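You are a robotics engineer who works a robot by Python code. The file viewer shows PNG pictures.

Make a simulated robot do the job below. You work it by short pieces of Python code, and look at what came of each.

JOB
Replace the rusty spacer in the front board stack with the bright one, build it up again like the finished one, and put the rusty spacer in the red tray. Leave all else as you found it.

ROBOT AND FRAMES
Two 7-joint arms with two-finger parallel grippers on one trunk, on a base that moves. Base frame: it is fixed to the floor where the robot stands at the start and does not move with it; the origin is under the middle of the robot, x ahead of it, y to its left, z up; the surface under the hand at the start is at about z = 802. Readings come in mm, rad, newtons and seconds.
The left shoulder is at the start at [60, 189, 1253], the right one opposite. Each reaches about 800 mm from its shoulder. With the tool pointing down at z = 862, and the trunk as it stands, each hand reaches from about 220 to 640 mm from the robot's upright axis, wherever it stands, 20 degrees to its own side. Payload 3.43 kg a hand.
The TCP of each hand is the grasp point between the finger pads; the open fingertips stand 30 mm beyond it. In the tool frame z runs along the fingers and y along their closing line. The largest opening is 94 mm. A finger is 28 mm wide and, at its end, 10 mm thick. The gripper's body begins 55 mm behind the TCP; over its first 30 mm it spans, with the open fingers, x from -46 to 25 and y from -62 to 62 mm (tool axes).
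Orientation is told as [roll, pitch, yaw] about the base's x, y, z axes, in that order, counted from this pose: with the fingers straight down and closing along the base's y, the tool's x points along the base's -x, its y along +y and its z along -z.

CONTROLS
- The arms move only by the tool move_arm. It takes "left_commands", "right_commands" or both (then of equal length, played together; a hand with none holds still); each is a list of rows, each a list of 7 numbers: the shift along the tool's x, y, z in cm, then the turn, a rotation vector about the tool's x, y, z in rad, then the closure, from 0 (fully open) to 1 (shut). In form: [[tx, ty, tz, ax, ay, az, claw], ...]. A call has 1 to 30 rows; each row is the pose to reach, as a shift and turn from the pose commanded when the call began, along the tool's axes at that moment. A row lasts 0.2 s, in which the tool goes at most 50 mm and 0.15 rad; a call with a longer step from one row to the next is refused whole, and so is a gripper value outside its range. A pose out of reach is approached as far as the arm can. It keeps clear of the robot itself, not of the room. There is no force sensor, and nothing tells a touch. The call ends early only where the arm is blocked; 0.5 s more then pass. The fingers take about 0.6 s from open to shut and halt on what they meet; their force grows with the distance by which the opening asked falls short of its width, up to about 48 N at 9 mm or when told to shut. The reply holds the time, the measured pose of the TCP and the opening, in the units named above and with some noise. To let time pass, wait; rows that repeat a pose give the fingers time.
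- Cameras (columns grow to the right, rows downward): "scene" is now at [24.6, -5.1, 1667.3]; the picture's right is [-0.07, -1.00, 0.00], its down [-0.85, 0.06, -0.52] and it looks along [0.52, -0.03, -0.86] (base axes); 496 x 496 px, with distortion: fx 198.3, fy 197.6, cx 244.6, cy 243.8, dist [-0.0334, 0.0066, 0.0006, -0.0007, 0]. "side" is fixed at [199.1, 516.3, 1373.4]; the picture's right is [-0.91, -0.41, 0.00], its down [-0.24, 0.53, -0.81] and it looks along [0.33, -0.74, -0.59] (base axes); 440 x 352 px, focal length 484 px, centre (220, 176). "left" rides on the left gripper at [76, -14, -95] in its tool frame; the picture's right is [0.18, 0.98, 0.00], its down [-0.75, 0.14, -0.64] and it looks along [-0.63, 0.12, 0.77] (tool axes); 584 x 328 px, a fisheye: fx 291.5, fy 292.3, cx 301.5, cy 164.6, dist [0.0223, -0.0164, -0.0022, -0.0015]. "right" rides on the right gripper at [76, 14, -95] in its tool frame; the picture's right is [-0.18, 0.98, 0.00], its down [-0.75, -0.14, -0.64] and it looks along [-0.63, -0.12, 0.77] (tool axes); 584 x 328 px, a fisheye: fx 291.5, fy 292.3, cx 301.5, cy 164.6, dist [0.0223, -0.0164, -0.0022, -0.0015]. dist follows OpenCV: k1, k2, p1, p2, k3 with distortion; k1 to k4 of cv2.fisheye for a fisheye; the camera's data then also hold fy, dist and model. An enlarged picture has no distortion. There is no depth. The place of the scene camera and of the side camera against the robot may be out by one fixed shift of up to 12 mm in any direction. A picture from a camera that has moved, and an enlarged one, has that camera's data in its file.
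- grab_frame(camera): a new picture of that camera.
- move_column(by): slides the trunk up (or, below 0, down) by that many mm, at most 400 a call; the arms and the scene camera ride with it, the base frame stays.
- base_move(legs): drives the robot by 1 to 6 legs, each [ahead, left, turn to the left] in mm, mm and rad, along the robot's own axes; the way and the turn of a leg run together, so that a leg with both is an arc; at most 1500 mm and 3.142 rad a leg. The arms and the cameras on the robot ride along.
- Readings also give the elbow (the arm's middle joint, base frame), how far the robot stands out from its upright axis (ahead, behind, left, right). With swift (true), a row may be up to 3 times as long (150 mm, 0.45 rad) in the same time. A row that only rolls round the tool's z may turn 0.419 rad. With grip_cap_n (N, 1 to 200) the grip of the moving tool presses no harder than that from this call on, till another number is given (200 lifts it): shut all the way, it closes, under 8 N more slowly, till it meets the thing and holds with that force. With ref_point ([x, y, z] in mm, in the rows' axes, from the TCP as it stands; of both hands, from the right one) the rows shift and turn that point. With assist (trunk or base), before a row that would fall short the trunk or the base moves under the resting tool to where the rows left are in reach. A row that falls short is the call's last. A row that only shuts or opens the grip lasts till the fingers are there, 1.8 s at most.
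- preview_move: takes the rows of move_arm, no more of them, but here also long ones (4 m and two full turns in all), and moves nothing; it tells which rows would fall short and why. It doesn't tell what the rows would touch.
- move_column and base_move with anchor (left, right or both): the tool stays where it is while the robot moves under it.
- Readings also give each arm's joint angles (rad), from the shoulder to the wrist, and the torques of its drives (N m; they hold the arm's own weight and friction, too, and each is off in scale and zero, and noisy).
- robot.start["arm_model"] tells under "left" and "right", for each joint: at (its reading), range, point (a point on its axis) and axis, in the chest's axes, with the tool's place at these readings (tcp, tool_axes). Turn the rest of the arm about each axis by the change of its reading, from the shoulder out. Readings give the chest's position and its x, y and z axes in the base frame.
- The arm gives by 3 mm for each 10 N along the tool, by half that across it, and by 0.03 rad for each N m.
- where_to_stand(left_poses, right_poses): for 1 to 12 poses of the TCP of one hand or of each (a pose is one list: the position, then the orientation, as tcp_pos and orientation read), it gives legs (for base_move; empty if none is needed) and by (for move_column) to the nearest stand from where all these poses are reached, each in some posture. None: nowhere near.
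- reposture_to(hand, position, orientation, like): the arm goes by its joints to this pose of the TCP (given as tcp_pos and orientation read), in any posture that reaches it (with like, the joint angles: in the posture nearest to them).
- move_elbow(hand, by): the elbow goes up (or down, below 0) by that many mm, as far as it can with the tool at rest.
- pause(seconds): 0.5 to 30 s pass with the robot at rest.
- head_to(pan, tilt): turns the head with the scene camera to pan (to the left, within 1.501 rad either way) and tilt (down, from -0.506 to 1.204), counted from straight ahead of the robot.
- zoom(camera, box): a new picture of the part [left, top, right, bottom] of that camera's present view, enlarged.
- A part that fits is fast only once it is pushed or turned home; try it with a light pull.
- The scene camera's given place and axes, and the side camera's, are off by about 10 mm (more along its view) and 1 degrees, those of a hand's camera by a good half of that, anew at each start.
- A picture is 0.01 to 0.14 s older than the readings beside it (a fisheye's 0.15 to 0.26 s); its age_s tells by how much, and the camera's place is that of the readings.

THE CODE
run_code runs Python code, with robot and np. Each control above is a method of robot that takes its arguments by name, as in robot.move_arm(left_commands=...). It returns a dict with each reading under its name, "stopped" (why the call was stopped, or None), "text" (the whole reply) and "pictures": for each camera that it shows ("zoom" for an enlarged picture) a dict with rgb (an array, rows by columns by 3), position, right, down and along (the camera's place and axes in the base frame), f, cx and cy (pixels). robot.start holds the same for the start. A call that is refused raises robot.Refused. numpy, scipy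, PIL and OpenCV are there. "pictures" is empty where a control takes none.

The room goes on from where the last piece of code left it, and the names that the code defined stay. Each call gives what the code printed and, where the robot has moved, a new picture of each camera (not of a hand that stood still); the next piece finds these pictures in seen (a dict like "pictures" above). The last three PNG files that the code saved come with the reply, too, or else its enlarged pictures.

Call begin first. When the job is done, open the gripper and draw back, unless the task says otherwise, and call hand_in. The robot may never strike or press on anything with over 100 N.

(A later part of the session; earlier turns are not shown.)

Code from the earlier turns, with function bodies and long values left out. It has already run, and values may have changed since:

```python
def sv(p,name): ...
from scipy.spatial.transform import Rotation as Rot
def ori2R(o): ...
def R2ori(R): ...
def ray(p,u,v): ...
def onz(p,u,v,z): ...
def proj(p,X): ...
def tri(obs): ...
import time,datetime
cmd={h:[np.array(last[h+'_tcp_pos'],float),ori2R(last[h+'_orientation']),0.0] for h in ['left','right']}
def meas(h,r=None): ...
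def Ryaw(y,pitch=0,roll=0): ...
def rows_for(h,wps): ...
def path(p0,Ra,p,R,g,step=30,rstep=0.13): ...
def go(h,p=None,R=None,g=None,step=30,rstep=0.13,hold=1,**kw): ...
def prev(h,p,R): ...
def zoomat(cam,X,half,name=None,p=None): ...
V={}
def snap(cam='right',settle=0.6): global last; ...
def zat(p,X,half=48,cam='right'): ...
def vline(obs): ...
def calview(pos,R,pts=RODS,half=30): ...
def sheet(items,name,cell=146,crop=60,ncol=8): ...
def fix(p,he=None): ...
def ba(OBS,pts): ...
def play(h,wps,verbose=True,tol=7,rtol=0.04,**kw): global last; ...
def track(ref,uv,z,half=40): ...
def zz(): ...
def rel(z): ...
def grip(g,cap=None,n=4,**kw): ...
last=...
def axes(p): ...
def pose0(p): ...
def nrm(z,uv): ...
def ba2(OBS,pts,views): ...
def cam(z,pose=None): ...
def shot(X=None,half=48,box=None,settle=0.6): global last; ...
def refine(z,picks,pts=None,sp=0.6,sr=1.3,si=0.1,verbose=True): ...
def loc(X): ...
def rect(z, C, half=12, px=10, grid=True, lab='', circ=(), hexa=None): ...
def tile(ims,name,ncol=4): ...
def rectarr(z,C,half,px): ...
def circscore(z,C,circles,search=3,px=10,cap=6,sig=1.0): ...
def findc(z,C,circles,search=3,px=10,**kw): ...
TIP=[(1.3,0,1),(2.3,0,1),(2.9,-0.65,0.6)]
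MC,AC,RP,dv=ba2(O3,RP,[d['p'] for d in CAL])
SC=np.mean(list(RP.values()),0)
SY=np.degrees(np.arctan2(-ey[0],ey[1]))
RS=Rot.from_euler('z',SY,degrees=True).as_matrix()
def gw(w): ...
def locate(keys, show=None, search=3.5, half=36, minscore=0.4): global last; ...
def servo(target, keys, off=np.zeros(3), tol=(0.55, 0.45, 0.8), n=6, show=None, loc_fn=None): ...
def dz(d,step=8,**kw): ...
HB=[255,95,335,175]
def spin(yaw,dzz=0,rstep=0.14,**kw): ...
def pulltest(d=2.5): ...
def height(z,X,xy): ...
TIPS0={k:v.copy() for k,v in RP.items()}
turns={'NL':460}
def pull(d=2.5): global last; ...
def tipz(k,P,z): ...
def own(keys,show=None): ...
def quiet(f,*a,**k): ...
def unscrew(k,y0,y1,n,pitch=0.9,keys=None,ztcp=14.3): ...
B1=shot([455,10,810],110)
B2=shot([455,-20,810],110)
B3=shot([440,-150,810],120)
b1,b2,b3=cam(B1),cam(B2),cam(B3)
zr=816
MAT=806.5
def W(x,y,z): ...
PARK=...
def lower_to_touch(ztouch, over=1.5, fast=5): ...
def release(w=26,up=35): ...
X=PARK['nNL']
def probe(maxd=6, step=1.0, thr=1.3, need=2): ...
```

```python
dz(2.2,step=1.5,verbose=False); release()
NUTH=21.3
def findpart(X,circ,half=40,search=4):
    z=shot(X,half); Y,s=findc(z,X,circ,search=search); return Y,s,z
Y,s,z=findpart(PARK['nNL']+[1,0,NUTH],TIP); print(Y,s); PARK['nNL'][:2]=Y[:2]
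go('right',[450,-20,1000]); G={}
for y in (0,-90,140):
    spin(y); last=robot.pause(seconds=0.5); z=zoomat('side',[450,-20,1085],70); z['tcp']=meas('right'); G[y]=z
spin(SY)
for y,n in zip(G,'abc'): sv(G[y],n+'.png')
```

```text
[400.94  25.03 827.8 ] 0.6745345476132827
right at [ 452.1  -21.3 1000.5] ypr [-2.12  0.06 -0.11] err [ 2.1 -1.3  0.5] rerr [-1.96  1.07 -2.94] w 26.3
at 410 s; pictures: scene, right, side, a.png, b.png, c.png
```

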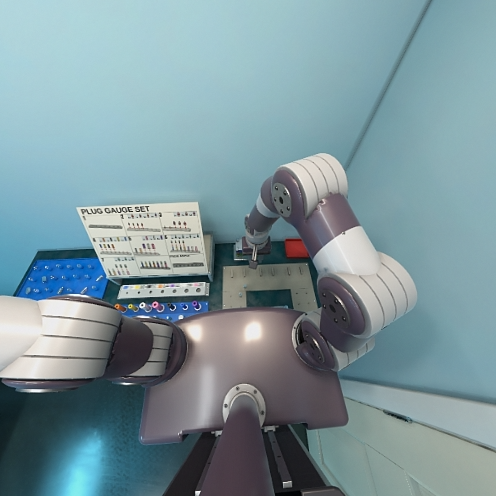

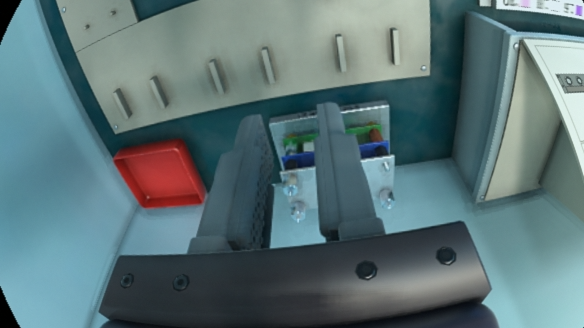

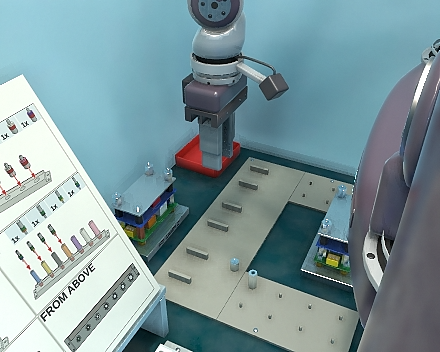

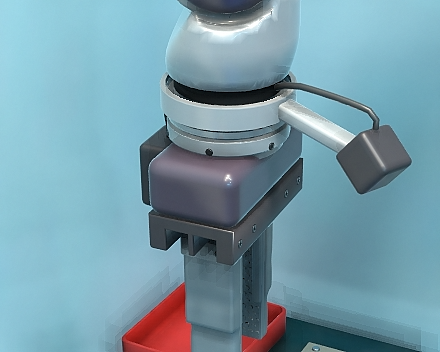

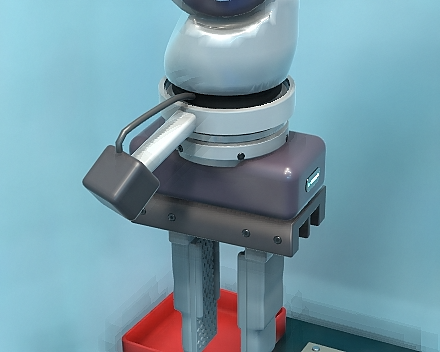

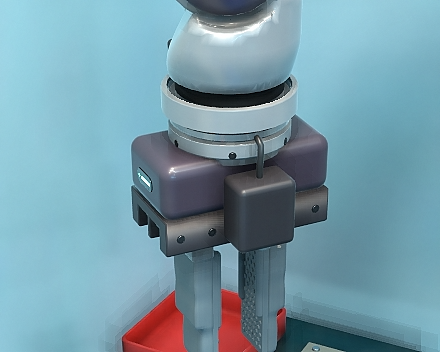

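```python
def gopt(X,yaw,lean=0,d=24,**kw):
    R=Ryaw(yaw,-lean); return go('right',np.array(X,float)-R@[0,0,d],R,**kw)
def spin2(dyaw,d=24,dzz=0,rstep=0.14,**kw):
    p0,Ra,g=cmd['right']; c=p0+Ra@[0,0,d]
    n=max(1,int(np.ceil(abs(np.radians(dyaw))/rstep))); w=[]
    for k in range(1,n+1):
        R=Rot.from_euler('z',dyaw*k/n,degrees=True).as_matrix()@Ra; w.append((c+[0,0,dzz*k/n]-R@[0,0,d],R,g))
    return play('right',w+[w[-1]],verbose=False,**kw)
PITCH=0.75
def unscrew(k,stroke,n,keys=None,d=24,test_from=1400,tol=(0.6,0.6,1.0)):
    for i in range(n):
        RP[k][2]=TIPS0[k][2]+min(3,PITCH*turns[k]/360)
        P,e=quiet(servo,RP[k]-[0,0,9.7],keys or [k],off=np.array([0,0,d]),tol=tol,n=4)
        grip(1.0,cap=30,n=6,verbose=False); w0=last['right_gripper_width']
        spin2(stroke,d,PITCH*stroke/360+0.3); turns[k]+=stroke; print(turns[k],e,w0,last['right_gripper_width'],last['right_tcp_pos'],last['right_joint angles'][4:])
        assert 11<last['right_gripper_width']<13.3
        if turns[k]>=test_from:
            if pull(): return True
            dz(-2.5,step=1.5,verbose=False)
        dz(-0.3,verbose=False,hold=0); grip(gw(24),n=3,verbose=False); spin2(-stroke,d)
    return False
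turns['NR']=0
grip(gw(24),n=3,verbose=False)
gopt(RP['NR']+[0,0,50],SY-60); gopt(RP['NR']+[0,0,15],SY-60)
P,e=servo(RP['NR']+[0,0,15],['NR'],off=np.array([0,0,24]),tol=(1,1,1.5),n=2)
dz(-24.7)
print(unscrew('NR',120,3))
sv(shot(box=HB),'a.png')
```

```text
right at [552.4 -46.8 980.7] ypr [-61.94  -0.29  -0.06] err [-2.68  0.48  0.44] rerr [-4.88 -1.47  0.26] w 24.1
right at [555.9 -46.3 946.1] ypr [-61.94  -0.29  -0.06] err [0.82 0.98 0.84] rerr [-4.88 -1.47  0.26] w 24.1
 locate [556.   -46.03 946.12] ypr [-61.88  -0.28  -0.04] dev [ 0.7   0.48 -0.17] [('NR', np.float64(0.61))] res 0.016
 locate [554.41 -46.47 945.53] ypr [-61.89  -0.29  -0.04] dev [ 0.32  1.05 -0.58] [('NR', np.float64(0.63))] res 0.016
servo err [ 0.63 -0.7  -0.27] after 1
right at [554.3 -48.1 919.8] ypr [-61.94  -0.29  -0.06] err [0.18 0.33 0.1 ] rerr [-4.88 -1.47  0.26] w 24.1
120 [-0.07  0.12 -0.97] 12.2 12.2 [554.2, -47.3, 920.9] [0.01, 0.469, -0.808]
240 [0.07 0.72 0.14] 12.5 12.5 [554.5, -48.0, 920.6] [0.005, 0.457, -0.801]
360 [ 0.13  0.02 -0.49] 12.2 12.2 [554.4, -47.8, 920.5] [-0.003, 0.463, -0.794]
False
at 459 s; pictures: scene, right, side, a.png
```

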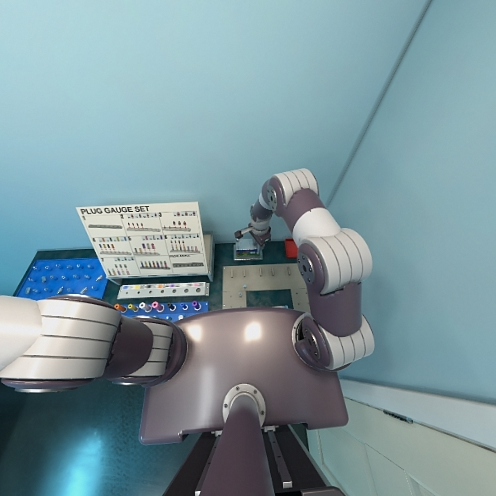

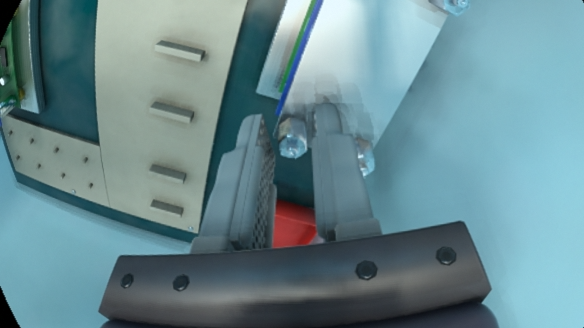

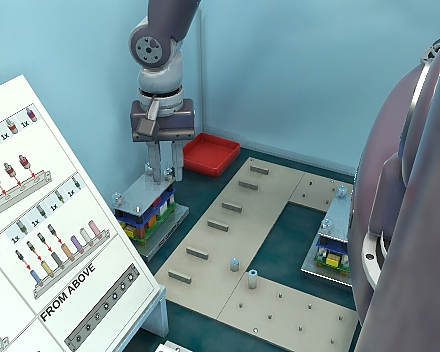

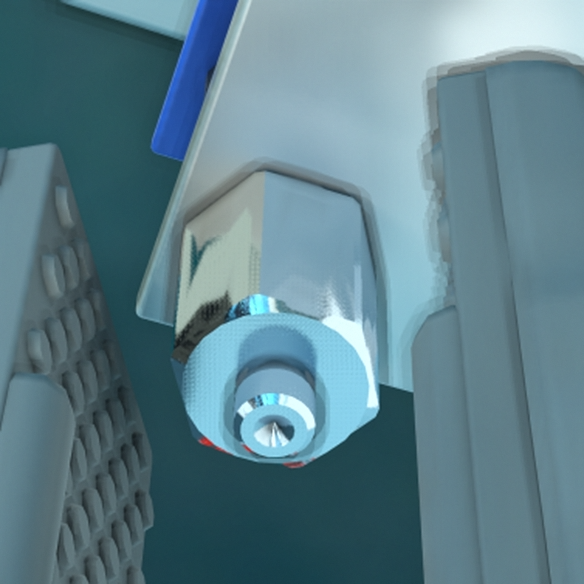

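```python
print(unscrew('NR',120,12,test_from=1200))
sv(shot(box=HB),'a.png')
```

```text
480 [ 0.29 -0.15 -0.54] 12.4 12.4 [554.9, -47.1, 922.6] [-0.005, 0.45, -0.789]
600 [ 0.16 -0.3  -0.26] 12.5 12.5 [554.0, -48.2, 921.4] [0.0, 0.457, -0.801]
720 [ 0.16 -0.58 -0.65] 12.4 12.4 [554.5, -47.6, 922.1] [-0.005, 0.461, -0.791]
840 [ 0.29 -0.27  0.03] 12.4 12.4 [554.3, -47.9, 923.3] [0.002, 0.452, -0.796]
960 [ 0.1  -0.35  0.06] 12.4 12.4 [554.6, -47.6, 922.6] [0.002, 0.454, -0.799]
1080 [ 0.06 -0.41  0.91] 12.3 12.3 [555.1, -49.3, 922.3] [-0.012, 0.454, -0.777]
1200 [ 0.33 -0.55 -0.95] 12.3 12.3 [555.3, -46.8, 924.6] [0.0, 0.447, -0.796]
  pull 924.6 924.6 [-3.48 -2.67 -1.56] free? False
1320 [ 0.41  0.08 -0.55] 12.5 12.5 [555.3, -47.5, 923.2] [0.007, 0.44, -0.803]
  pull 923.2 923.2 [-3.3  -3.22 -1.55] free? False
1440 [-0.21  0.1   0.21] 12.7 12.7 [554.9, -47.9, 923.5] [0.002, 0.459, -0.798]
  pull 923.5 923.5 [-1.93 -1.24 -0.37] free? False
1560 [-0.03 -0.07  0.31] 12.2 12.2 [554.8, -47.9, 923.9] [-0.002, 0.445, -0.796]
  pull 923.5 924.9 [-0.92 -0.52 -0.97] free? True
True
at 584 s; pictures: scene, right, side, a.png
```

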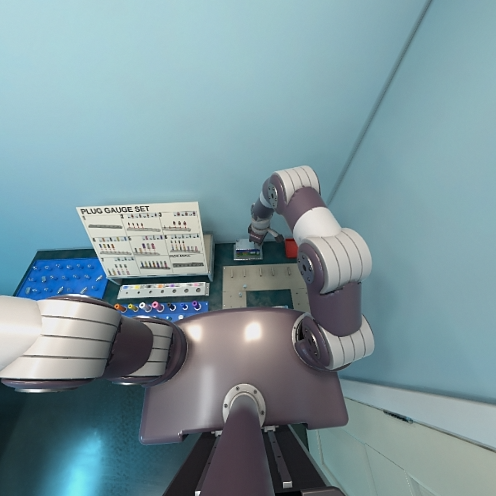

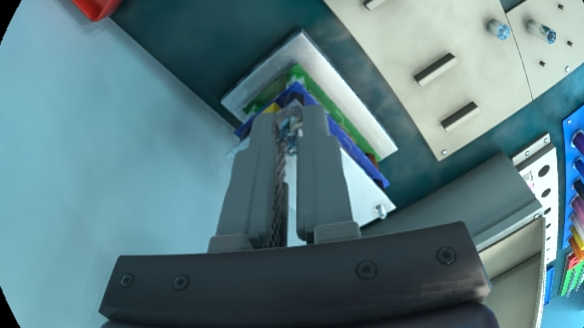

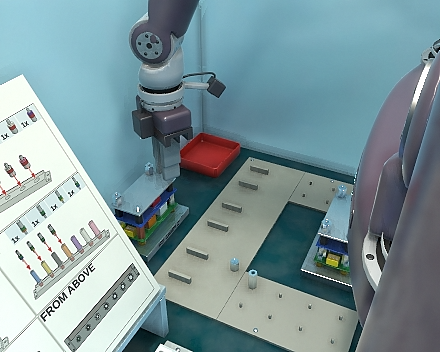

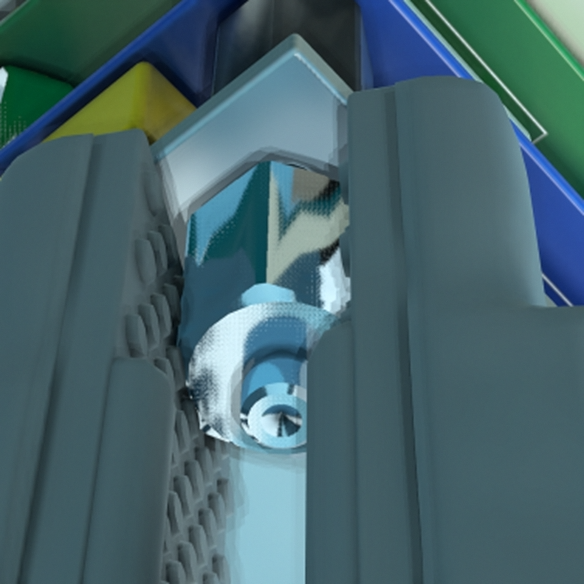

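```python
def lift(d,step=2,chunk=4):
    # slow lift with a check that the hand follows
    done=0
    while done<d-1e-6:
        c=min(chunk,d-done); dz(c,step=step,verbose=False,hold=1); done+=c
        lag=cmd['right'][0][2]-last['right_tcp_pos'][2]
        if lag>3.5: print('lag',lag,'at',done); dz(-c,step=step,verbose=False); raise RuntimeError('stuck')
def park(name,below,lean=0,d=24,h=NUTH,circ=None,high=110,w=26):
    # 'below': how far the part's foot is under the grip point
    X=PARK[name]
    gopt(X+[0,0,high],SY,lean,d,verbose=False); gopt(X+[0,0,below+18],SY,lean,d,verbose=False)
    gopt(X+[0,0,below+3.5],SY,lean,d,step=6,verbose=False)
    ok=probe(9); assert ok
    dz(1.8,step=1.5,verbose=False); release(w)
    Y,s,z=findpart(X+[0,0,h],circ or TIP,search=5); print(name,Y,s); 
    if s>0.35: PARK[name][:2]=Y[:2]
    return rect(z,Y,half=12,px=10,circ=(6.5,),lab=name)
lift(12); dz(40,step=10)
im=park('nNR',11.6); im.save('a.png')
gopt(PARK['nNR']+[0,0,130],SY)
```

```text
right at [554.1 -48.6 976.9] ypr [57.98  0.17 -0.06] err [-1.22 -0.94 -1.72] rerr [-3.07  0.74 -1.13] w 12.2
 probe True [(845.6, 846.4, -12.26), (844.6, 845.1, -12.6), (843.6, 843.9, -12.5), (842.6, 842.8, -12.22), (841.6, 841.0, -12.32), (840.6, 839.9, -12.66), (839.6, 840.3, -11.9), (838.6, 840.3, -11.41), (837.6, 840.3, -10.87)]
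nNR [400.08 -15.93 827.8 ] 0.6859754627489174
right at [399.1 -15.6 959.8] ypr [-2.06 -0.06  0.  ] err [-0.98  0.33 -0.7 ] rerr [-0.04 -1.   -1.94] w 25.8
at 603 s; pictures: scene, right, side, a.png
```

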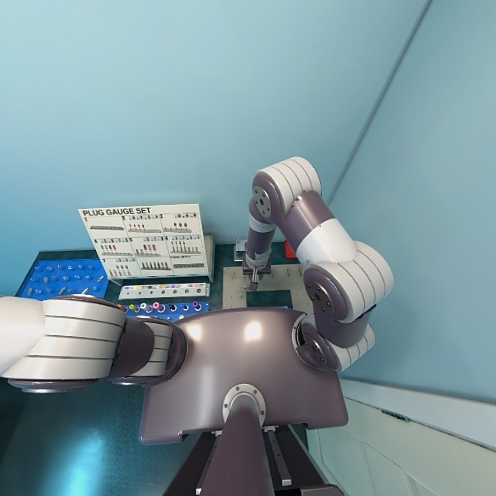

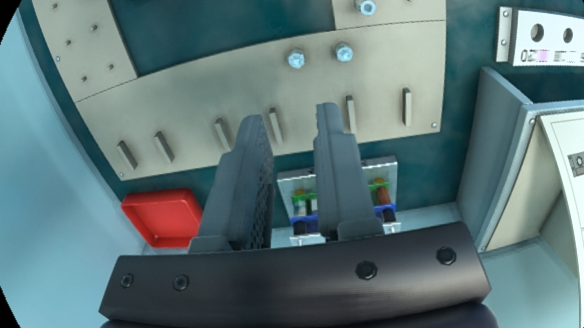

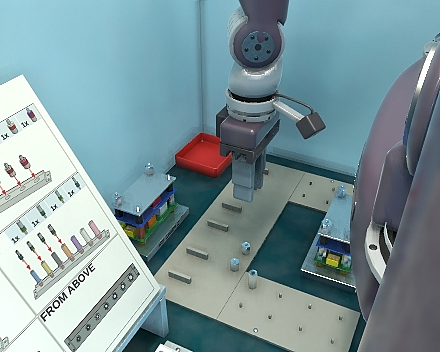

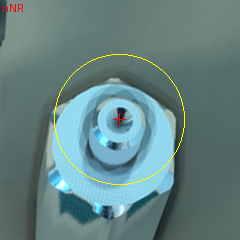

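```python
LEAN=15
gopt([540,-48,975],SY,0); gopt([565,-48,950],SY,LEAN,25); print(last['right_joint angles'])
spin2(30,25); print(last['right_joint angles'],meas('right')[0]-cmd['right'][0]); sv(zoomat('side',[560,-48,1010],70),'a.png')
spin2(-60,25); print(last['right_joint angles'],meas('right')[0]-cmd['right'][0]); sv(zoomat('side',[560,-48,1010],70),'b.png')
spin2(30,25); print(last['right_joint angles'],meas('right')[0]-cmd['right'][0])
def wallgap(p=None,R=None):
    if p is None: p,R=cmd['right'][:2]
    pts=[(x,y,z) for x in(-25,25) for y in(-51,51) for z in(-55,-100)]+[(-46,y,z) for y in(-19,19) for z in(-55,-100)]+[(x,y,30) for x in(-14,14) for y in(-26,26)]
    pts+=[(42*np.cos(t),42*np.sin(t),z) for t in np.arange(12)*np.pi/6 for z in(-120,-200)]
    return round(61-max(loc(p+R@np.array(q,float))[0] for q in pts),1)
for y in (-30,0,30):
    R=Ryaw(SY+y,-LEAN); print(y,wallgap(RP['FR']-[0,0,9.7]-R@[0,0,25],R))
```

```text
right at [539.8 -48.5 996.5] ypr [-2.06  0.06 -0.  ] err [-0.2 -0.5 -2.5] rerr [ 0.04  1.   -1.94] w 25.8
right at [558.1 -46.1 973.7] ypr [ -2.01 -15.01  -0.06] err [-0.43  1.68 -0.45] rerr [-0.97 -0.17 -1.2 ] w 25.8
[-0.255, 0.483, 0.707, 1.566, -0.506, 0.15, 0.782]
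[-0.169, 0.44, 0.771, 1.515, 0.452, 0.188, -0.757] [ 0.41 -0.56 -1.15]
[-0.321, 0.393, 0.922, 1.321, -0.548, 0.393, 1.374] [-0.91 -0.02 -0.45]
[-0.253, 0.445, 0.75, 1.538, -0.449, 0.173, 0.717] [ 0.47 -1.52 -0.75]
-30 12.0
0 18.3
30 12.0
at 611 s; pictures: scene, right, side, a.png, b.png
```

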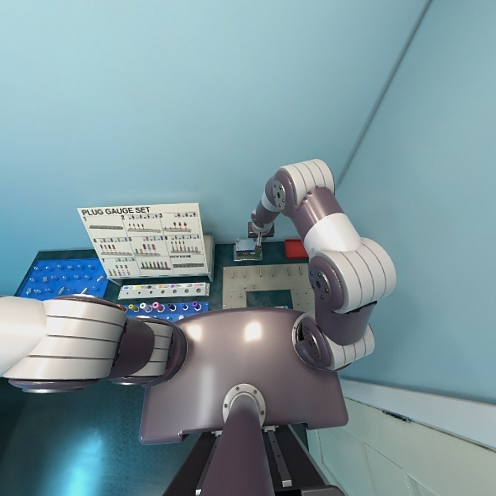

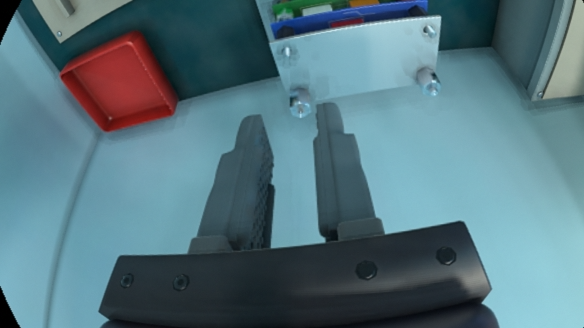

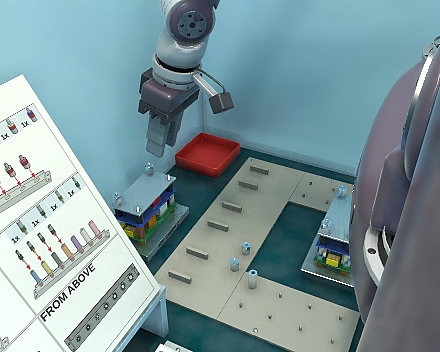

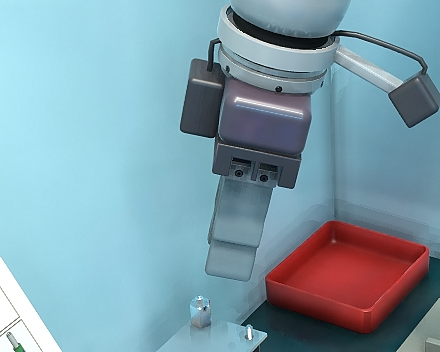

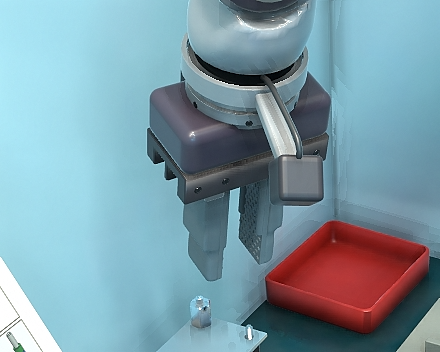

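```python
O25=np.array([0,0,25.])
def approach_far(k):
    gopt(RP[k]+[-4,0,16],SY,LEAN,25)
    P,e=servo(RP[k]+[0,0,14],[k],off=O25,tol=(1,1,1.2),n=3)
    dz(-23.2,step=6)
turns['FR']=0
grip(gw(24),n=3,verbose=False)
approach_far('FR')
P,e=servo(RP['FR']-[0,0,9.5],['FR'],off=O25)
grip(1.0,cap=30,n=6); spin2(30,25,0.3); turns['FR']+=30; print(last['right_gripper_width'],last['right_joint angles'],last['right_joint torques'])
sv(shot(box=HB),'a.png'); sv(zoomat('side',[590,-48,940],60),'b.png')
dz(-0.3,verbose=False,hold=0); grip(gw(24),n=3,verbose=False); spin2(-60,25)
sv(zoomat('side',[590,-48,940],60),'c.png')
```

```text
right at [581.6 -48.4 948.4] ypr [ -1.66 -14.95  -0.17] err [-0.98 -0.08  1.99] rerr [-2.87  0.89  4.29] w 23.3
 locate [582.25 -47.91 947.93] ypr [ -1.71 -14.93  -0.19] dev [ 0.06  0.88 -0.1 ] [('FR', np.float64(0.64))] res 0.016
 locate [587.61 -48.44 943.39] ypr [ -1.64 -14.98  -0.21] dev [ 0.09 -0.34  0.15] [('FR', np.float64(0.63))] res 0.008
 locate [586.83 -48.55 944.22] ypr [ -1.73 -14.91  -0.22] dev [0.71 0.03 0.7 ] [('FR', np.float64(0.63))] res 0.016
servo err [-0.21  0.29  0.2 ] after 2
right at [586.3 -48.6 919.1] ypr [ -1.66 -14.9   -0.29] err [ 0.19 -0.05 -1.42] rerr [-4.77  1.95  3.77] w 23.3
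 locate [586.82 -48.11 920.71] ypr [ -1.68 -14.92  -0.18] dev [0.49 0.7  0.44] [('FR', np.float64(0.7))] res 0.016
servo err [-0.2  -0.16  0.21] after 0
right at [587.1 -48.2 920.8] ypr [ -1.72 -14.95   0.06] err [0.99 0.35 0.28] rerr [0.99 0.77 4.32] w 12.5
12.5 [-0.154, 0.6, 0.874, 1.234, 0.456, 0.204, -0.77] [-0.79, -12.2, -5.55, -1.36, -0.37, 0.28, -0.13]
at 625 s; pictures: scene, right, side, a.png, b.png, c.png
```

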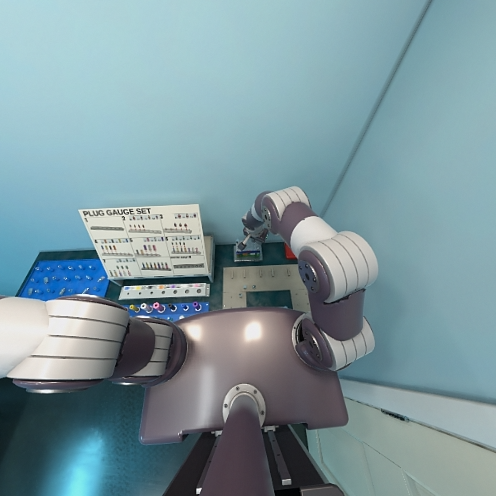

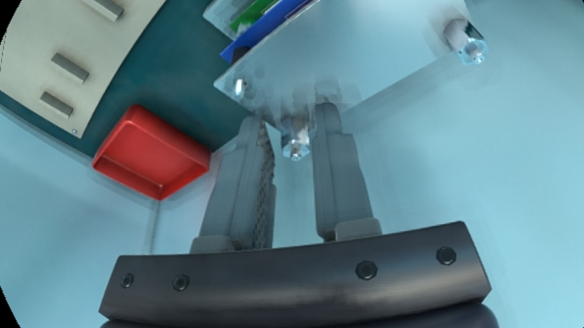

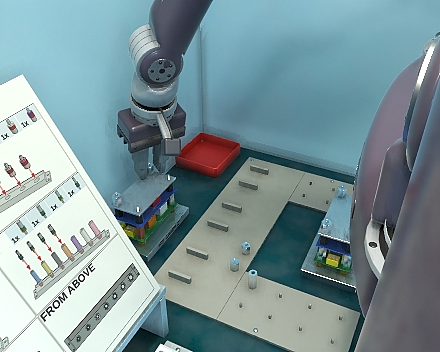

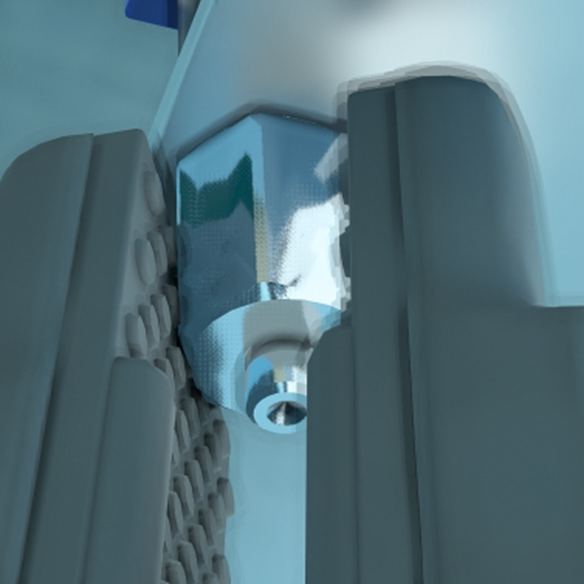

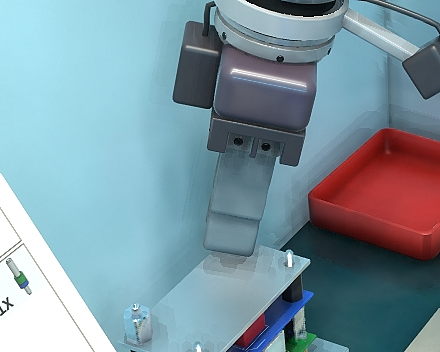

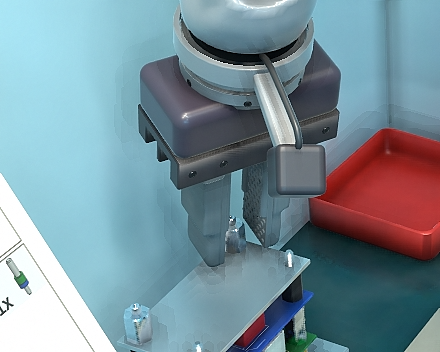

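```python
t=time.time()
print(unscrew('FR',60,10,d=25,test_from=1440,tol=(0.7,0.7,1.0)))
print(time.time()-t)
sv(zoomat('side',[590,-48,895],30),'c.png')
```

```text
90 [-0.1   0.03  0.17] 12.5 12.5 [586.7, -51.9, 921.2] [0.506, 0.192, -0.822]
150 [-0.5   0.18 -0.74] 12.6 12.6 [588.6, -51.5, 922.7] [0.541, 0.178, -0.86]
210 [-0.29  0.31 -0.31] 12.5 12.5 [586.6, -52.7, 922.4] [0.518, 0.185, -0.838]
270 [ 0.11 -0.48 -0.05] 12.4 12.4 [586.8, -50.6, 920.3] [0.459, 0.208, -0.773]
330 [-0.47  0.56 -0.25] 12.7 12.7 [587.6, -51.8, 922.2] [0.475, 0.185, -0.785]
390 [ 0.1  -0.04  0.09] 12.3 12.3 [587.2, -53.3, 920.3] [0.51, 0.187, -0.831]
450 [ 0.64 -0.26 -0.07] 12.4 12.4 [585.2, -52.4, 921.5] [0.6, 0.147, -0.918]
510 [ 0.34 -0.06 -0.18] 12.2 12.2 [586.2, -52.7, 922.1] [1.415, 0.091, -1.747]
570 [-0.49 -0.08  0.13] 12.4 12.4 [588.2, -52.8, 920.1] [1.384, 0.084, -1.709]
630 [-0.28  0.03  0.35] 12.4 12.4 [586.2, -51.7, 920.9] [1.335, 0.087, -1.662]
False
173.88229060173035
at 718 s; pictures: scene, side, c.png
```

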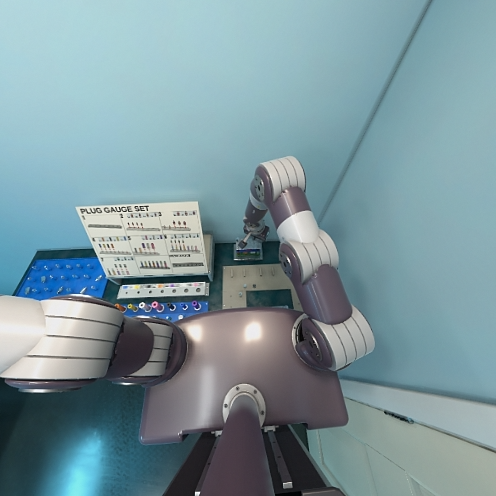

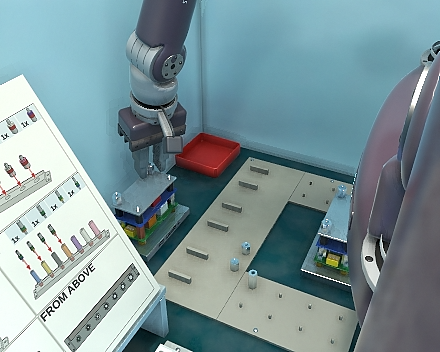

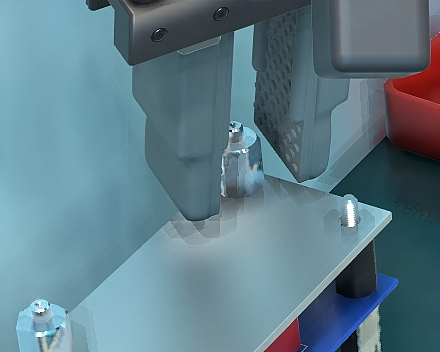

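```python
dz(35,step=8); go('right',cmd['right'][0]+[-20,0,0])
print(last['text'])
```

```text
right at [586.3 -45.8 955.3] ypr [-31.8  -14.84  -0.06] err [-1.51  0.5  -1.56] rerr [0.66 2.89 2.4 ] w 24.3
right at [567.1 -46.1 954.6] ypr [-31.8  -14.84  -0.06] err [-0.71  0.2  -2.26] rerr [0.66 2.89 2.4 ] w 24.3
t: 720.1
left_tcp_pos: [171.1, 453.5, 1021.2]
left_orientation: [-0.001, 0.002, 1.046]
left_gripper_width: 94.1
left_joint angles: [1.475, 0.061, 0.641, 2.283, 0.002, 0.157, -0.429]
left_joint torques: [0.12, -5.59, -7.83, -1.73, 0.15, 0.0, -0.04]
left_elbow: [163.2, 377.0, 1487.8]
right_tcp_pos: [567.1, -46.1, 954.6]
right_orientation: [-0.001, -0.259, -0.555]
right_gripper_width: 24.3
right_joint angles: [-0.309, 1.009, -0.197, 2.009, 2.213, -0.246, -1.381]
right_joint torques: [-0.94, -15.14, -6.51, -2.51, -0.23, -0.2, -0.05]
right_elbow: [408.6, -58.7, 1398.1]
right joints allow a turn about the tool's z of: [4.363, -1.571]
trunk travel left (down, up): [-803.0, 187.0]
robot x, y, heading: [91.3, 49.9, -0.001]
stands out: [513.0, 257.0, 452.0, 270.0]
chest position: [90.3, 50.8, 1231.4]
chest axes: [[1.0, -0.0009, -0.0011], [0.0008, 1.0, -0.001], [0.0011, 0.001, 1.0]]
head pan, tilt: [-0.066, 1.025]
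at 720 s; pictures: scene, right, side
```

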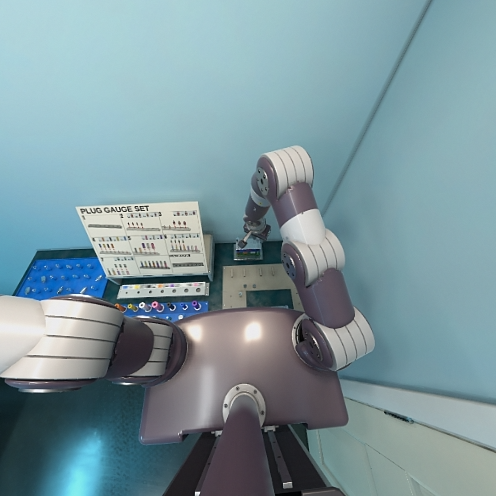

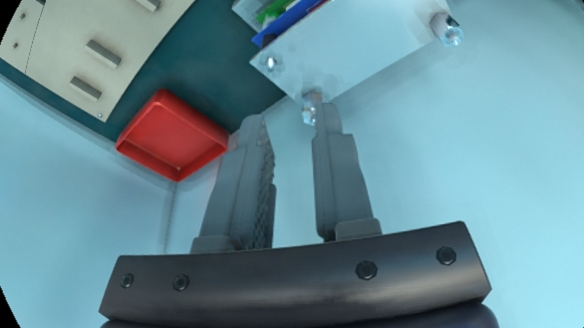

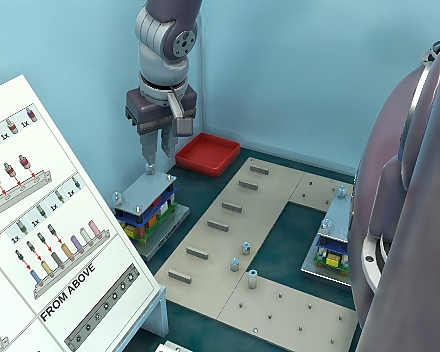

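```python
print(prev('right',[440,-60,1030],cmd['right'][1]))
go('right',[440,-60,1030]); print(last['right_joint angles'])
cmd['left'][0],cmd['left'][1]=meas('left')
print(prev('left',[100,480,1030],Ryaw(90)))
```

```text
every row is in reach
right at [ 439.2  -58.4 1029.7] ypr [-31.74 -14.84  -0.11] err [-0.8  1.6 -0.3] rerr [-0.16  3.4   3.15] w 24.3
[-0.414, 0.539, -0.033, 2.47, 1.642, -0.215, -0.693]
every row is in reach
at 722 s; pictures: scene, right, side
```

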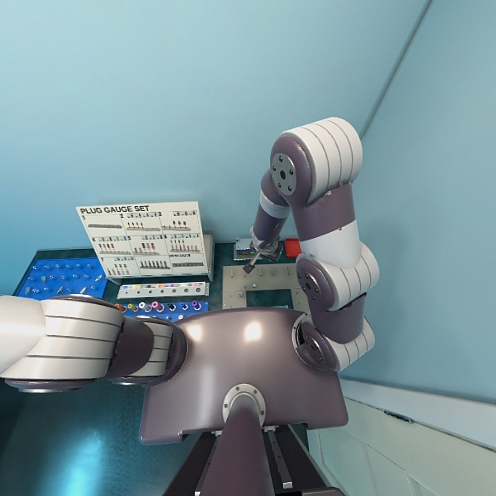

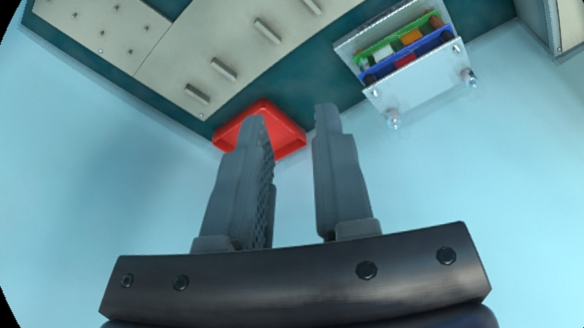

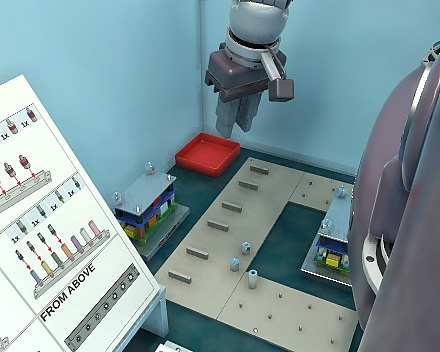

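```python
go('left',[100,480,1030],Ryaw(90))
r=robot.reposture_to(hand='right',position=[450,-70,1075],orientation=[0,0,0],like=[-0.22,0.1,0.85,1.75,0,0.44,0.22]); print(r['right_joint angles'],r['right_tcp_pos'],r['chest position'])
r=robot.move_column(by=-110); last=robot.pause(seconds=1); print(last['text'])
for h in cmd: cmd[h][0],cmd[h][1]=meas(h)
cmd['right'][1]=Ryaw(0)
```

```text
left at [  98.5  480.7 1029.2] ypr [89.9  -0.06  0.06] err [-1.5  0.7 -0.8] rerr [ 1.   1.  -1.8] w 94.1
[-0.218, 0.499, -0.175, 2.37, 0.009, 0.443, 0.211] [450.0, -70.4, 1075.3] [87.7, 51.7, 1230.3]
t: 728.9
left_tcp_pos: [99.6, 479.0, 919.3]
left_orientation: [0.001, -0.001, 1.569]
left_gripper_width: 94.1
left_joint angles: [1.773, 0.105, 0.595, 2.199, -0.005, 0.239, -0.199]
left_joint torques: [0.11, -6.1, -8.46, -2.04, 0.17, -0.04, -0.06]
left_elbow: [119.4, 383.2, 1378.5]
right_tcp_pos: [449.7, -70.5, 964.5]
right_orientation: [0.004, 0.0, 0.001]
right_gripper_width: 24.3
right_joint angles: [-0.22, 0.501, -0.173, 2.37, 0.007, 0.44, 0.213]
right_joint torques: [-1.16, -10.78, -4.78, -2.81, -0.23, -0.04, 0.03]
right_elbow: [304.1, -104.6, 1401.5]
trunk travel left (down, up): [-693.0, 297.0]
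robot x, y, heading: [91.3, 49.9, -0.001]
stands out: [409.0, 257.0, 475.0, 266.0]
chest position: [89.1, 52.3, 1122.5]
chest axes: [[1.0, -0.0009, -0.0003], [0.0009, 1.0, -0.0009], [0.0003, 0.0009, 1.0]]
head pan, tilt: [-0.066, 1.025]
at 729 s; pictures: scene, right, left, side
```

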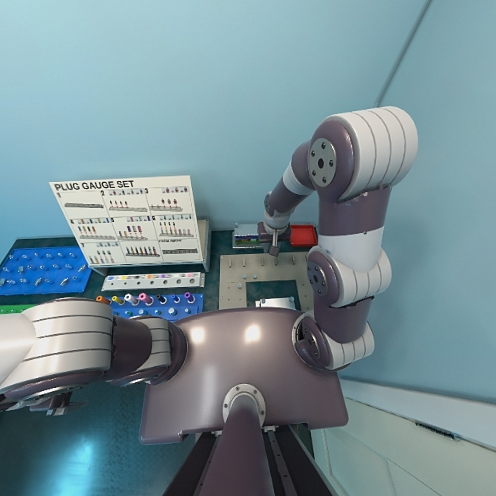

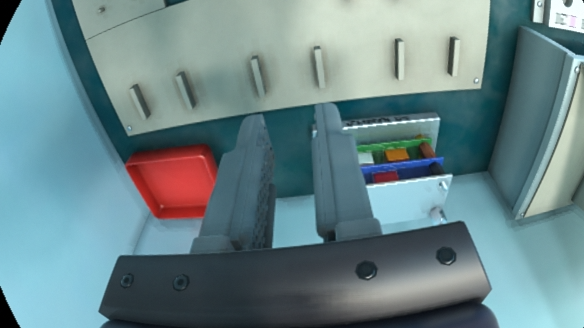

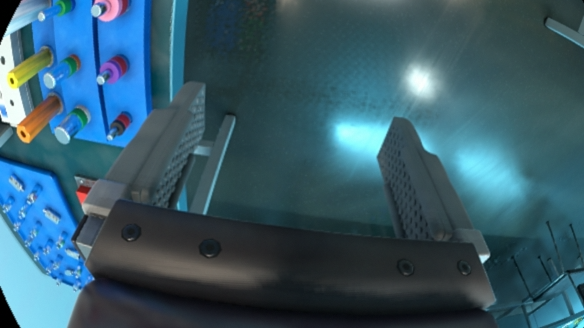

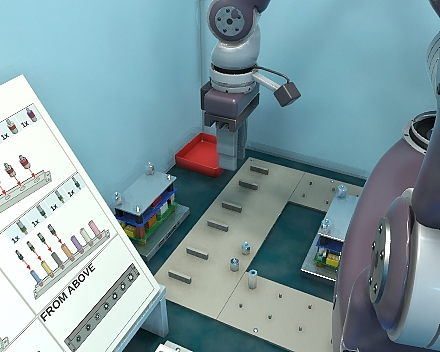

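```python
gopt([540,-48,960],SY,0); print(last['right_joint angles'])
gopt([580,-48,935],SY,LEAN,25); print(last['right_joint angles'])
spin2(30,25); print(last['right_joint angles'])
spin2(-60,25); print(last['right_joint angles'],last['chest position'],last['right_elbow'])
```

```text
right at [539.7 -46.8 982.7] ypr [-2.12  0.17 -0.29] err [-0.3  1.2 -1.3] rerr [-4.89  3.18 -2.93] w 24.3
[-0.23, 0.684, -0.236, 1.997, -0.003, 0.698, 0.269]
right at [573.2 -46.8 959.8] ypr [ -1.66 -14.95  -0.11] err [-0.33  0.98  0.65] rerr [-1.91  0.86  4.55] w 24.3
[-0.244, 0.689, -0.183, 2.066, -0.223, 0.326, 0.478]
[-0.166, 0.681, -0.166, 2.056, 0.264, 0.333, -0.564]
[-0.314, 0.695, -0.134, 1.976, -0.456, 0.473, 1.267] [89.3, 51.2, 1122.9] [354.2, -74.2, 1361.6]
at 734 s; pictures: scene, right, side
```

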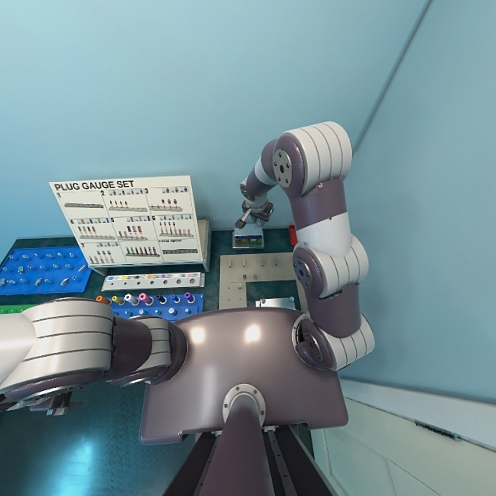

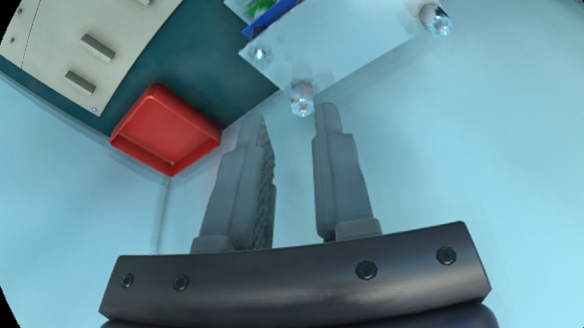

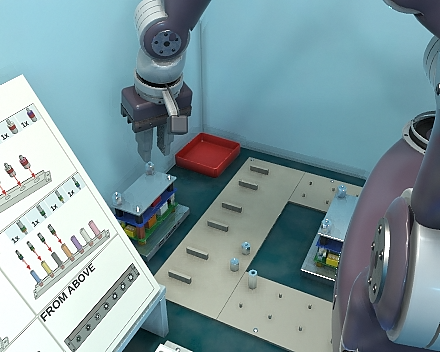

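```python
def wristok():
    j=last['right_joint angles']; assert abs(j[4])<1.0 and j[5]>0.17,j
def unscrew(k,stroke,n,keys=None,d=24,test_from=1400,tol=(0.6,0.6,1.0)):
    for i in range(n):
        RP[k][2]=TIPS0[k][2]+min(3,PITCH*turns[k]/360)
        P,e=quiet(servo,RP[k]-[0,0,9.7],keys or [k],off=np.array([0,0,d]),tol=tol,n=4)
        grip(1.0,cap=30,n=6,verbose=False); w0=last['right_gripper_width']
        spin2(stroke,d,PITCH*stroke/360+0.3); turns[k]+=stroke; print(turns[k],e,w0,last['right_gripper_width'],last['right_tcp_pos'],last['right_joint angles'][4:6])
        assert 11<last['right_gripper_width']<13.3
        if turns[k]>=test_from:
            if pull(): return True
            dz(-2.5,step=1.5,verbose=False)
        dz(-0.3,verbose=False,hold=0); grip(gw(24),n=3,verbose=False); spin2(-stroke,d); wristok()
    return False
def approach_far(k,yaw=0):
    gopt(RP[k]+[-2,0,18],SY+yaw,LEAN,25)
    P,e=quiet(servo,RP[k]+[0,0,14],[k],off=O25,tol=(1,1,1.2),n=3); print(e)
    dz(-23.2,step=6)
approach_far('FR',-30)
print(unscrew('FR',60,17,d=25,test_from=1460,tol=(0.7,0.7,1.0)))
sv(zoomat('side',[590,-48,895],30),'c.png')
```

```text
right at [586.6 -43.5 952.1] ypr [-31.97 -15.24  -0.17] err [1.05 1.62 2.5 ] rerr [-4.68 -2.03 -1.12] w 24.3
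[-0.7  -0.27  0.19]
right at [588.1 -48.1 921.7] ypr [-31.97 -15.24  -0.06] err [ 1.74 -0.1   1.27] rerr [-3.04 -3.05 -0.6 ] w 24.3
690 [0.54 0.45 0.53] 12.2 12.2 [586.0, -51.0, 920.6] [0.365, 0.258]
750 [-0.54 -0.2   0.16] 12.2 12.2 [588.0, -52.5, 922.6] [0.342, 0.276]
810 [-0.36  0.28  0.36] 12.6 12.6 [586.8, -52.4, 922.4] [0.346, 0.271]
870 [-0.15  0.04  0.09] 12.6 12.6 [586.7, -52.5, 923.1] [0.344, 0.276]
930 [-0.61  0.19 -0.27] 12.3 12.3 [587.1, -53.8, 921.6] [0.316, 0.284]
990 [0.12 0.32 0.47] 12.4 12.4 [585.9, -54.5, 922.6] [0.319, 0.288]
1050 [ 0.5  -0.05 -0.53] 12.5 12.5 [585.6, -52.8, 922.7] [0.335, 0.283]
1110 [ 0.32 -0.48 -0.71] 12.6 12.6 [587.6, -52.0, 923.8] [0.298, 0.29]
1170 [-0.09 -0.64 -0.93] 12.6 12.6 [585.8, -53.7, 923.4] [0.309, 0.291]
1230 [ 0.42 -0.05 -0.39] 12.5 12.5 [586.1, -52.2, 923.1] [0.323, 0.286]
1290 [-0.23  0.04  0.13] 12.6 12.6 [586.6, -52.3, 923.7] [0.314, 0.293]
1350 [-0.22  0.2  -0.16] 12.5 12.5 [588.2, -53.1, 924.2] [0.312, 0.298]
1410 [0.37 0.42 0.25] 12.5 12.5 [587.1, -53.0, 923.2] [0.312, 0.293]
1470 [-0.09  0.68 -0.41] 12.1 12.1 [586.2, -51.7, 924.7] [0.316, 0.29]
  pull 924.7 924.8 [-2.18 -1.54 -0.7 ] free? False
1530 [-0.26  0.57 -0.09] 12.4 12.4 [587.3, -53.2, 923.8] [0.298, 0.297]
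  pull 923.9 927.8 [-0.27  0.36  0.76] free? True
True
at 883 s; pictures: scene, right, side, c.png
```

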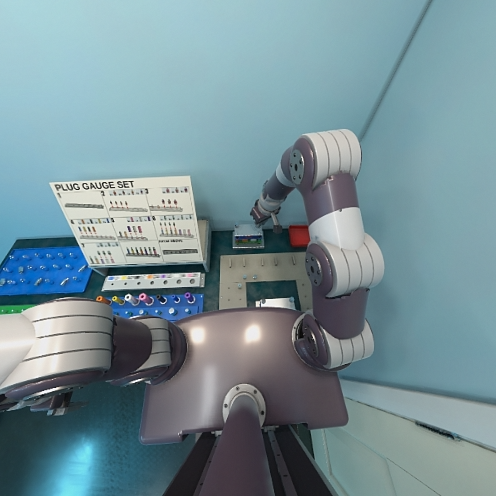

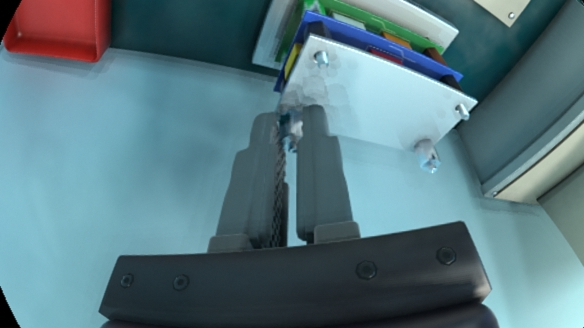

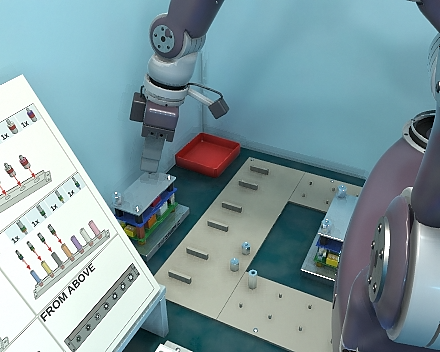

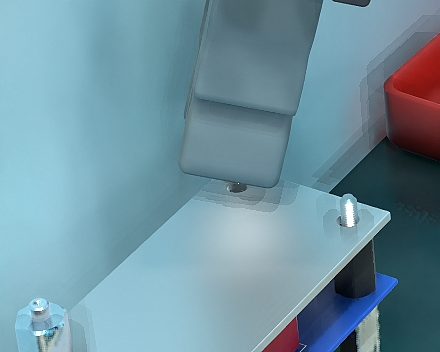

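```python
lift(12); dz(20,step=10)
spin2(-25,25); print(last['right_joint angles'])
def azim(X):
    c=np.array(last['chest position']); return np.degrees(np.arctan2(X[1]-(c[1]-189),X[0]-(c[0]+58.2)))
TAB=804.6
PARK['nFR']=np.array([588,-132,TAB]); PARK['nFL']=np.array([551,-132,TAB])
X=PARK['nFR']; print(azim(X))
gopt(X+[0,0,130],azim(X),LEAN,25); print(last['right_joint angles'],wallgap())
gopt(X+[0,0,70],azim(X),LEAN,25); print(last['right_joint angles'],wallgap())
z=shot([570,-150,810],110); sv(z,'a.png'); V['tray']=z
```

```text
right at [587.  -54.3 961.4] ypr [ 28.02 -15.01  -0.17] err [-0.65 -0.75  2.94] rerr [-2.46 -1.54 -1.31] w 12.4
[-0.222, 0.545, 0.134, 1.855, -0.141, 0.349, 0.295]
0.7400131050889558
right at [ 581.  -133.8  959.7] ypr [  0.8  -14.67  -0.11] err [-0.53 -1.72  0.95] rerr [-2.01  5.77  0.57] w 12.4
[-0.012, 0.513, 0.154, 1.899, -0.002, 0.318, -0.002] 19.6
right at [ 581.6 -132.2  898.5] ypr [  0.69 -14.95  -0.11] err [ 0.07 -0.11 -0.25] rerr [-1.94  0.77 -1.89] w 12.4
[-0.014, 0.634, 0.223, 1.862, -0.01, 0.161, 0.009] 19.6
at 891 s; pictures: scene, right, side, a.png
```

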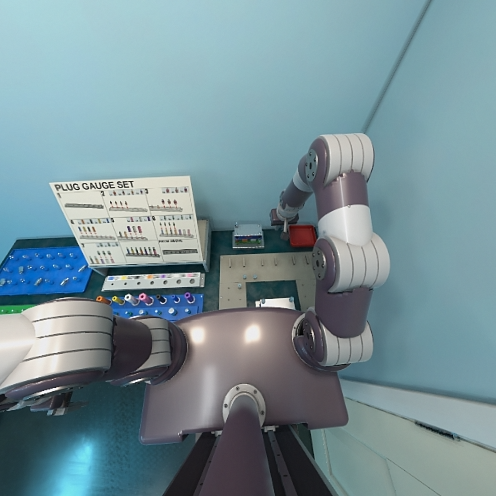

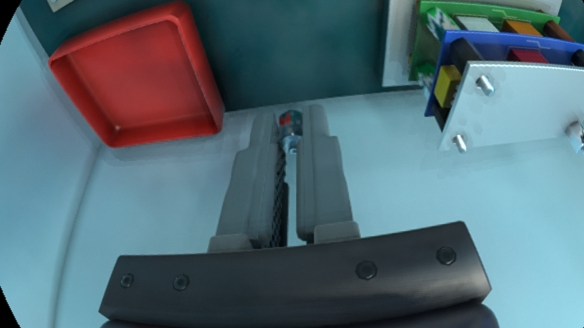

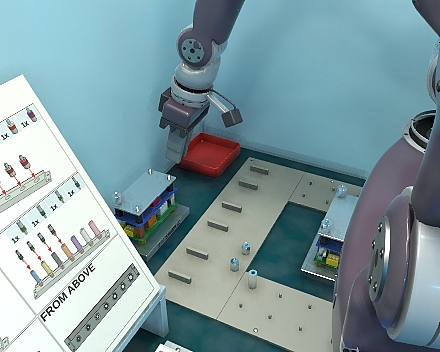

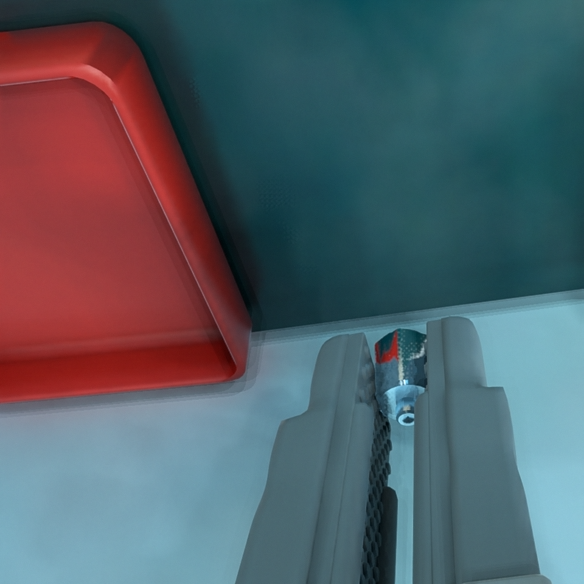

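```python
c=cam(V['tray']); print('tray left edge',onz(c,140,45,TAB),onz(c,252,325,TAB),onz(c,240,380,825),onz(c,100,78,825),'wall',loc(onz(c,260,331,TAB)),loc(onz(c,583,289,TAB)))
def park(name,below,lean=0,d=24,h=NUTH,circ=None,high=110,w=26,yaw=None):
    X=PARK[name]; yaw=(azim(X) if lean else SY) if yaw is None else yaw; PY[name]=yaw
    if high: gopt(X+[0,0,high],yaw,lean,d,verbose=False)
    gopt(X+[0,0,below+18],yaw,lean,d,verbose=False)
    gopt(X+[0,0,below+3.5],yaw,lean,d,step=6,verbose=False); print(last['right_joint angles'])
    ok=probe(10); assert ok
    dz(2,step=1.5,verbose=False); release(w)
    Y,s,z=findpart(X+[0,0,h],circ or TIP,search=5); print(name,Y,s); 
    if s>0.35: PARK[name][:2]=Y[:2]
    return rect(z,Y,half=12,px=10,circ=(6.5,),lab=name)
PY={'nNL':SY,'nNR':SY}
im=park('nFR',11.6,LEAN,25,high=0); im.save('a.png')
gopt(PARK['nFR']+[-5,0,140],PY['nFR'],LEAN,25)
```

```text
tray left edge [ 534.96 -183.55  804.6 ] [ 622.92 -191.06  804.6 ] [ 627.67 -194.85  825.  ] [ 532.44 -186.61  825.  ] wall [  56.88 -185.67  804.6 ] [ 57.04 -74.06 804.6 ]
[-0.016, 0.752, 0.278, 1.799, -0.047, 0.049, 0.047]
 probe True [(843.8, 846.4, -15.18), (842.8, 842.7, -14.64), (841.8, 843.1, -14.4), (840.8, 841.2, -15.04), (839.8, 840.0, -14.8), (838.8, 839.5, -14.93), (837.8, 838.4, -14.64), (836.8, 837.6, -15.17), (835.8, 836.1, -14.44), (834.8, 836.1, -13.57), (833.8, 836.0, -12.41)]
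nFR [ 583.  -130.4  825.9] 0.1987038188719588
right at [ 575.8 -131.9  970.7] ypr [  0.8  -14.78  -0.17] err [-0.73  0.19  1.95] rerr [-2.95  3.76 -0.6 ] w 26.7
at 906 s; pictures: scene, right, side, a.png
```

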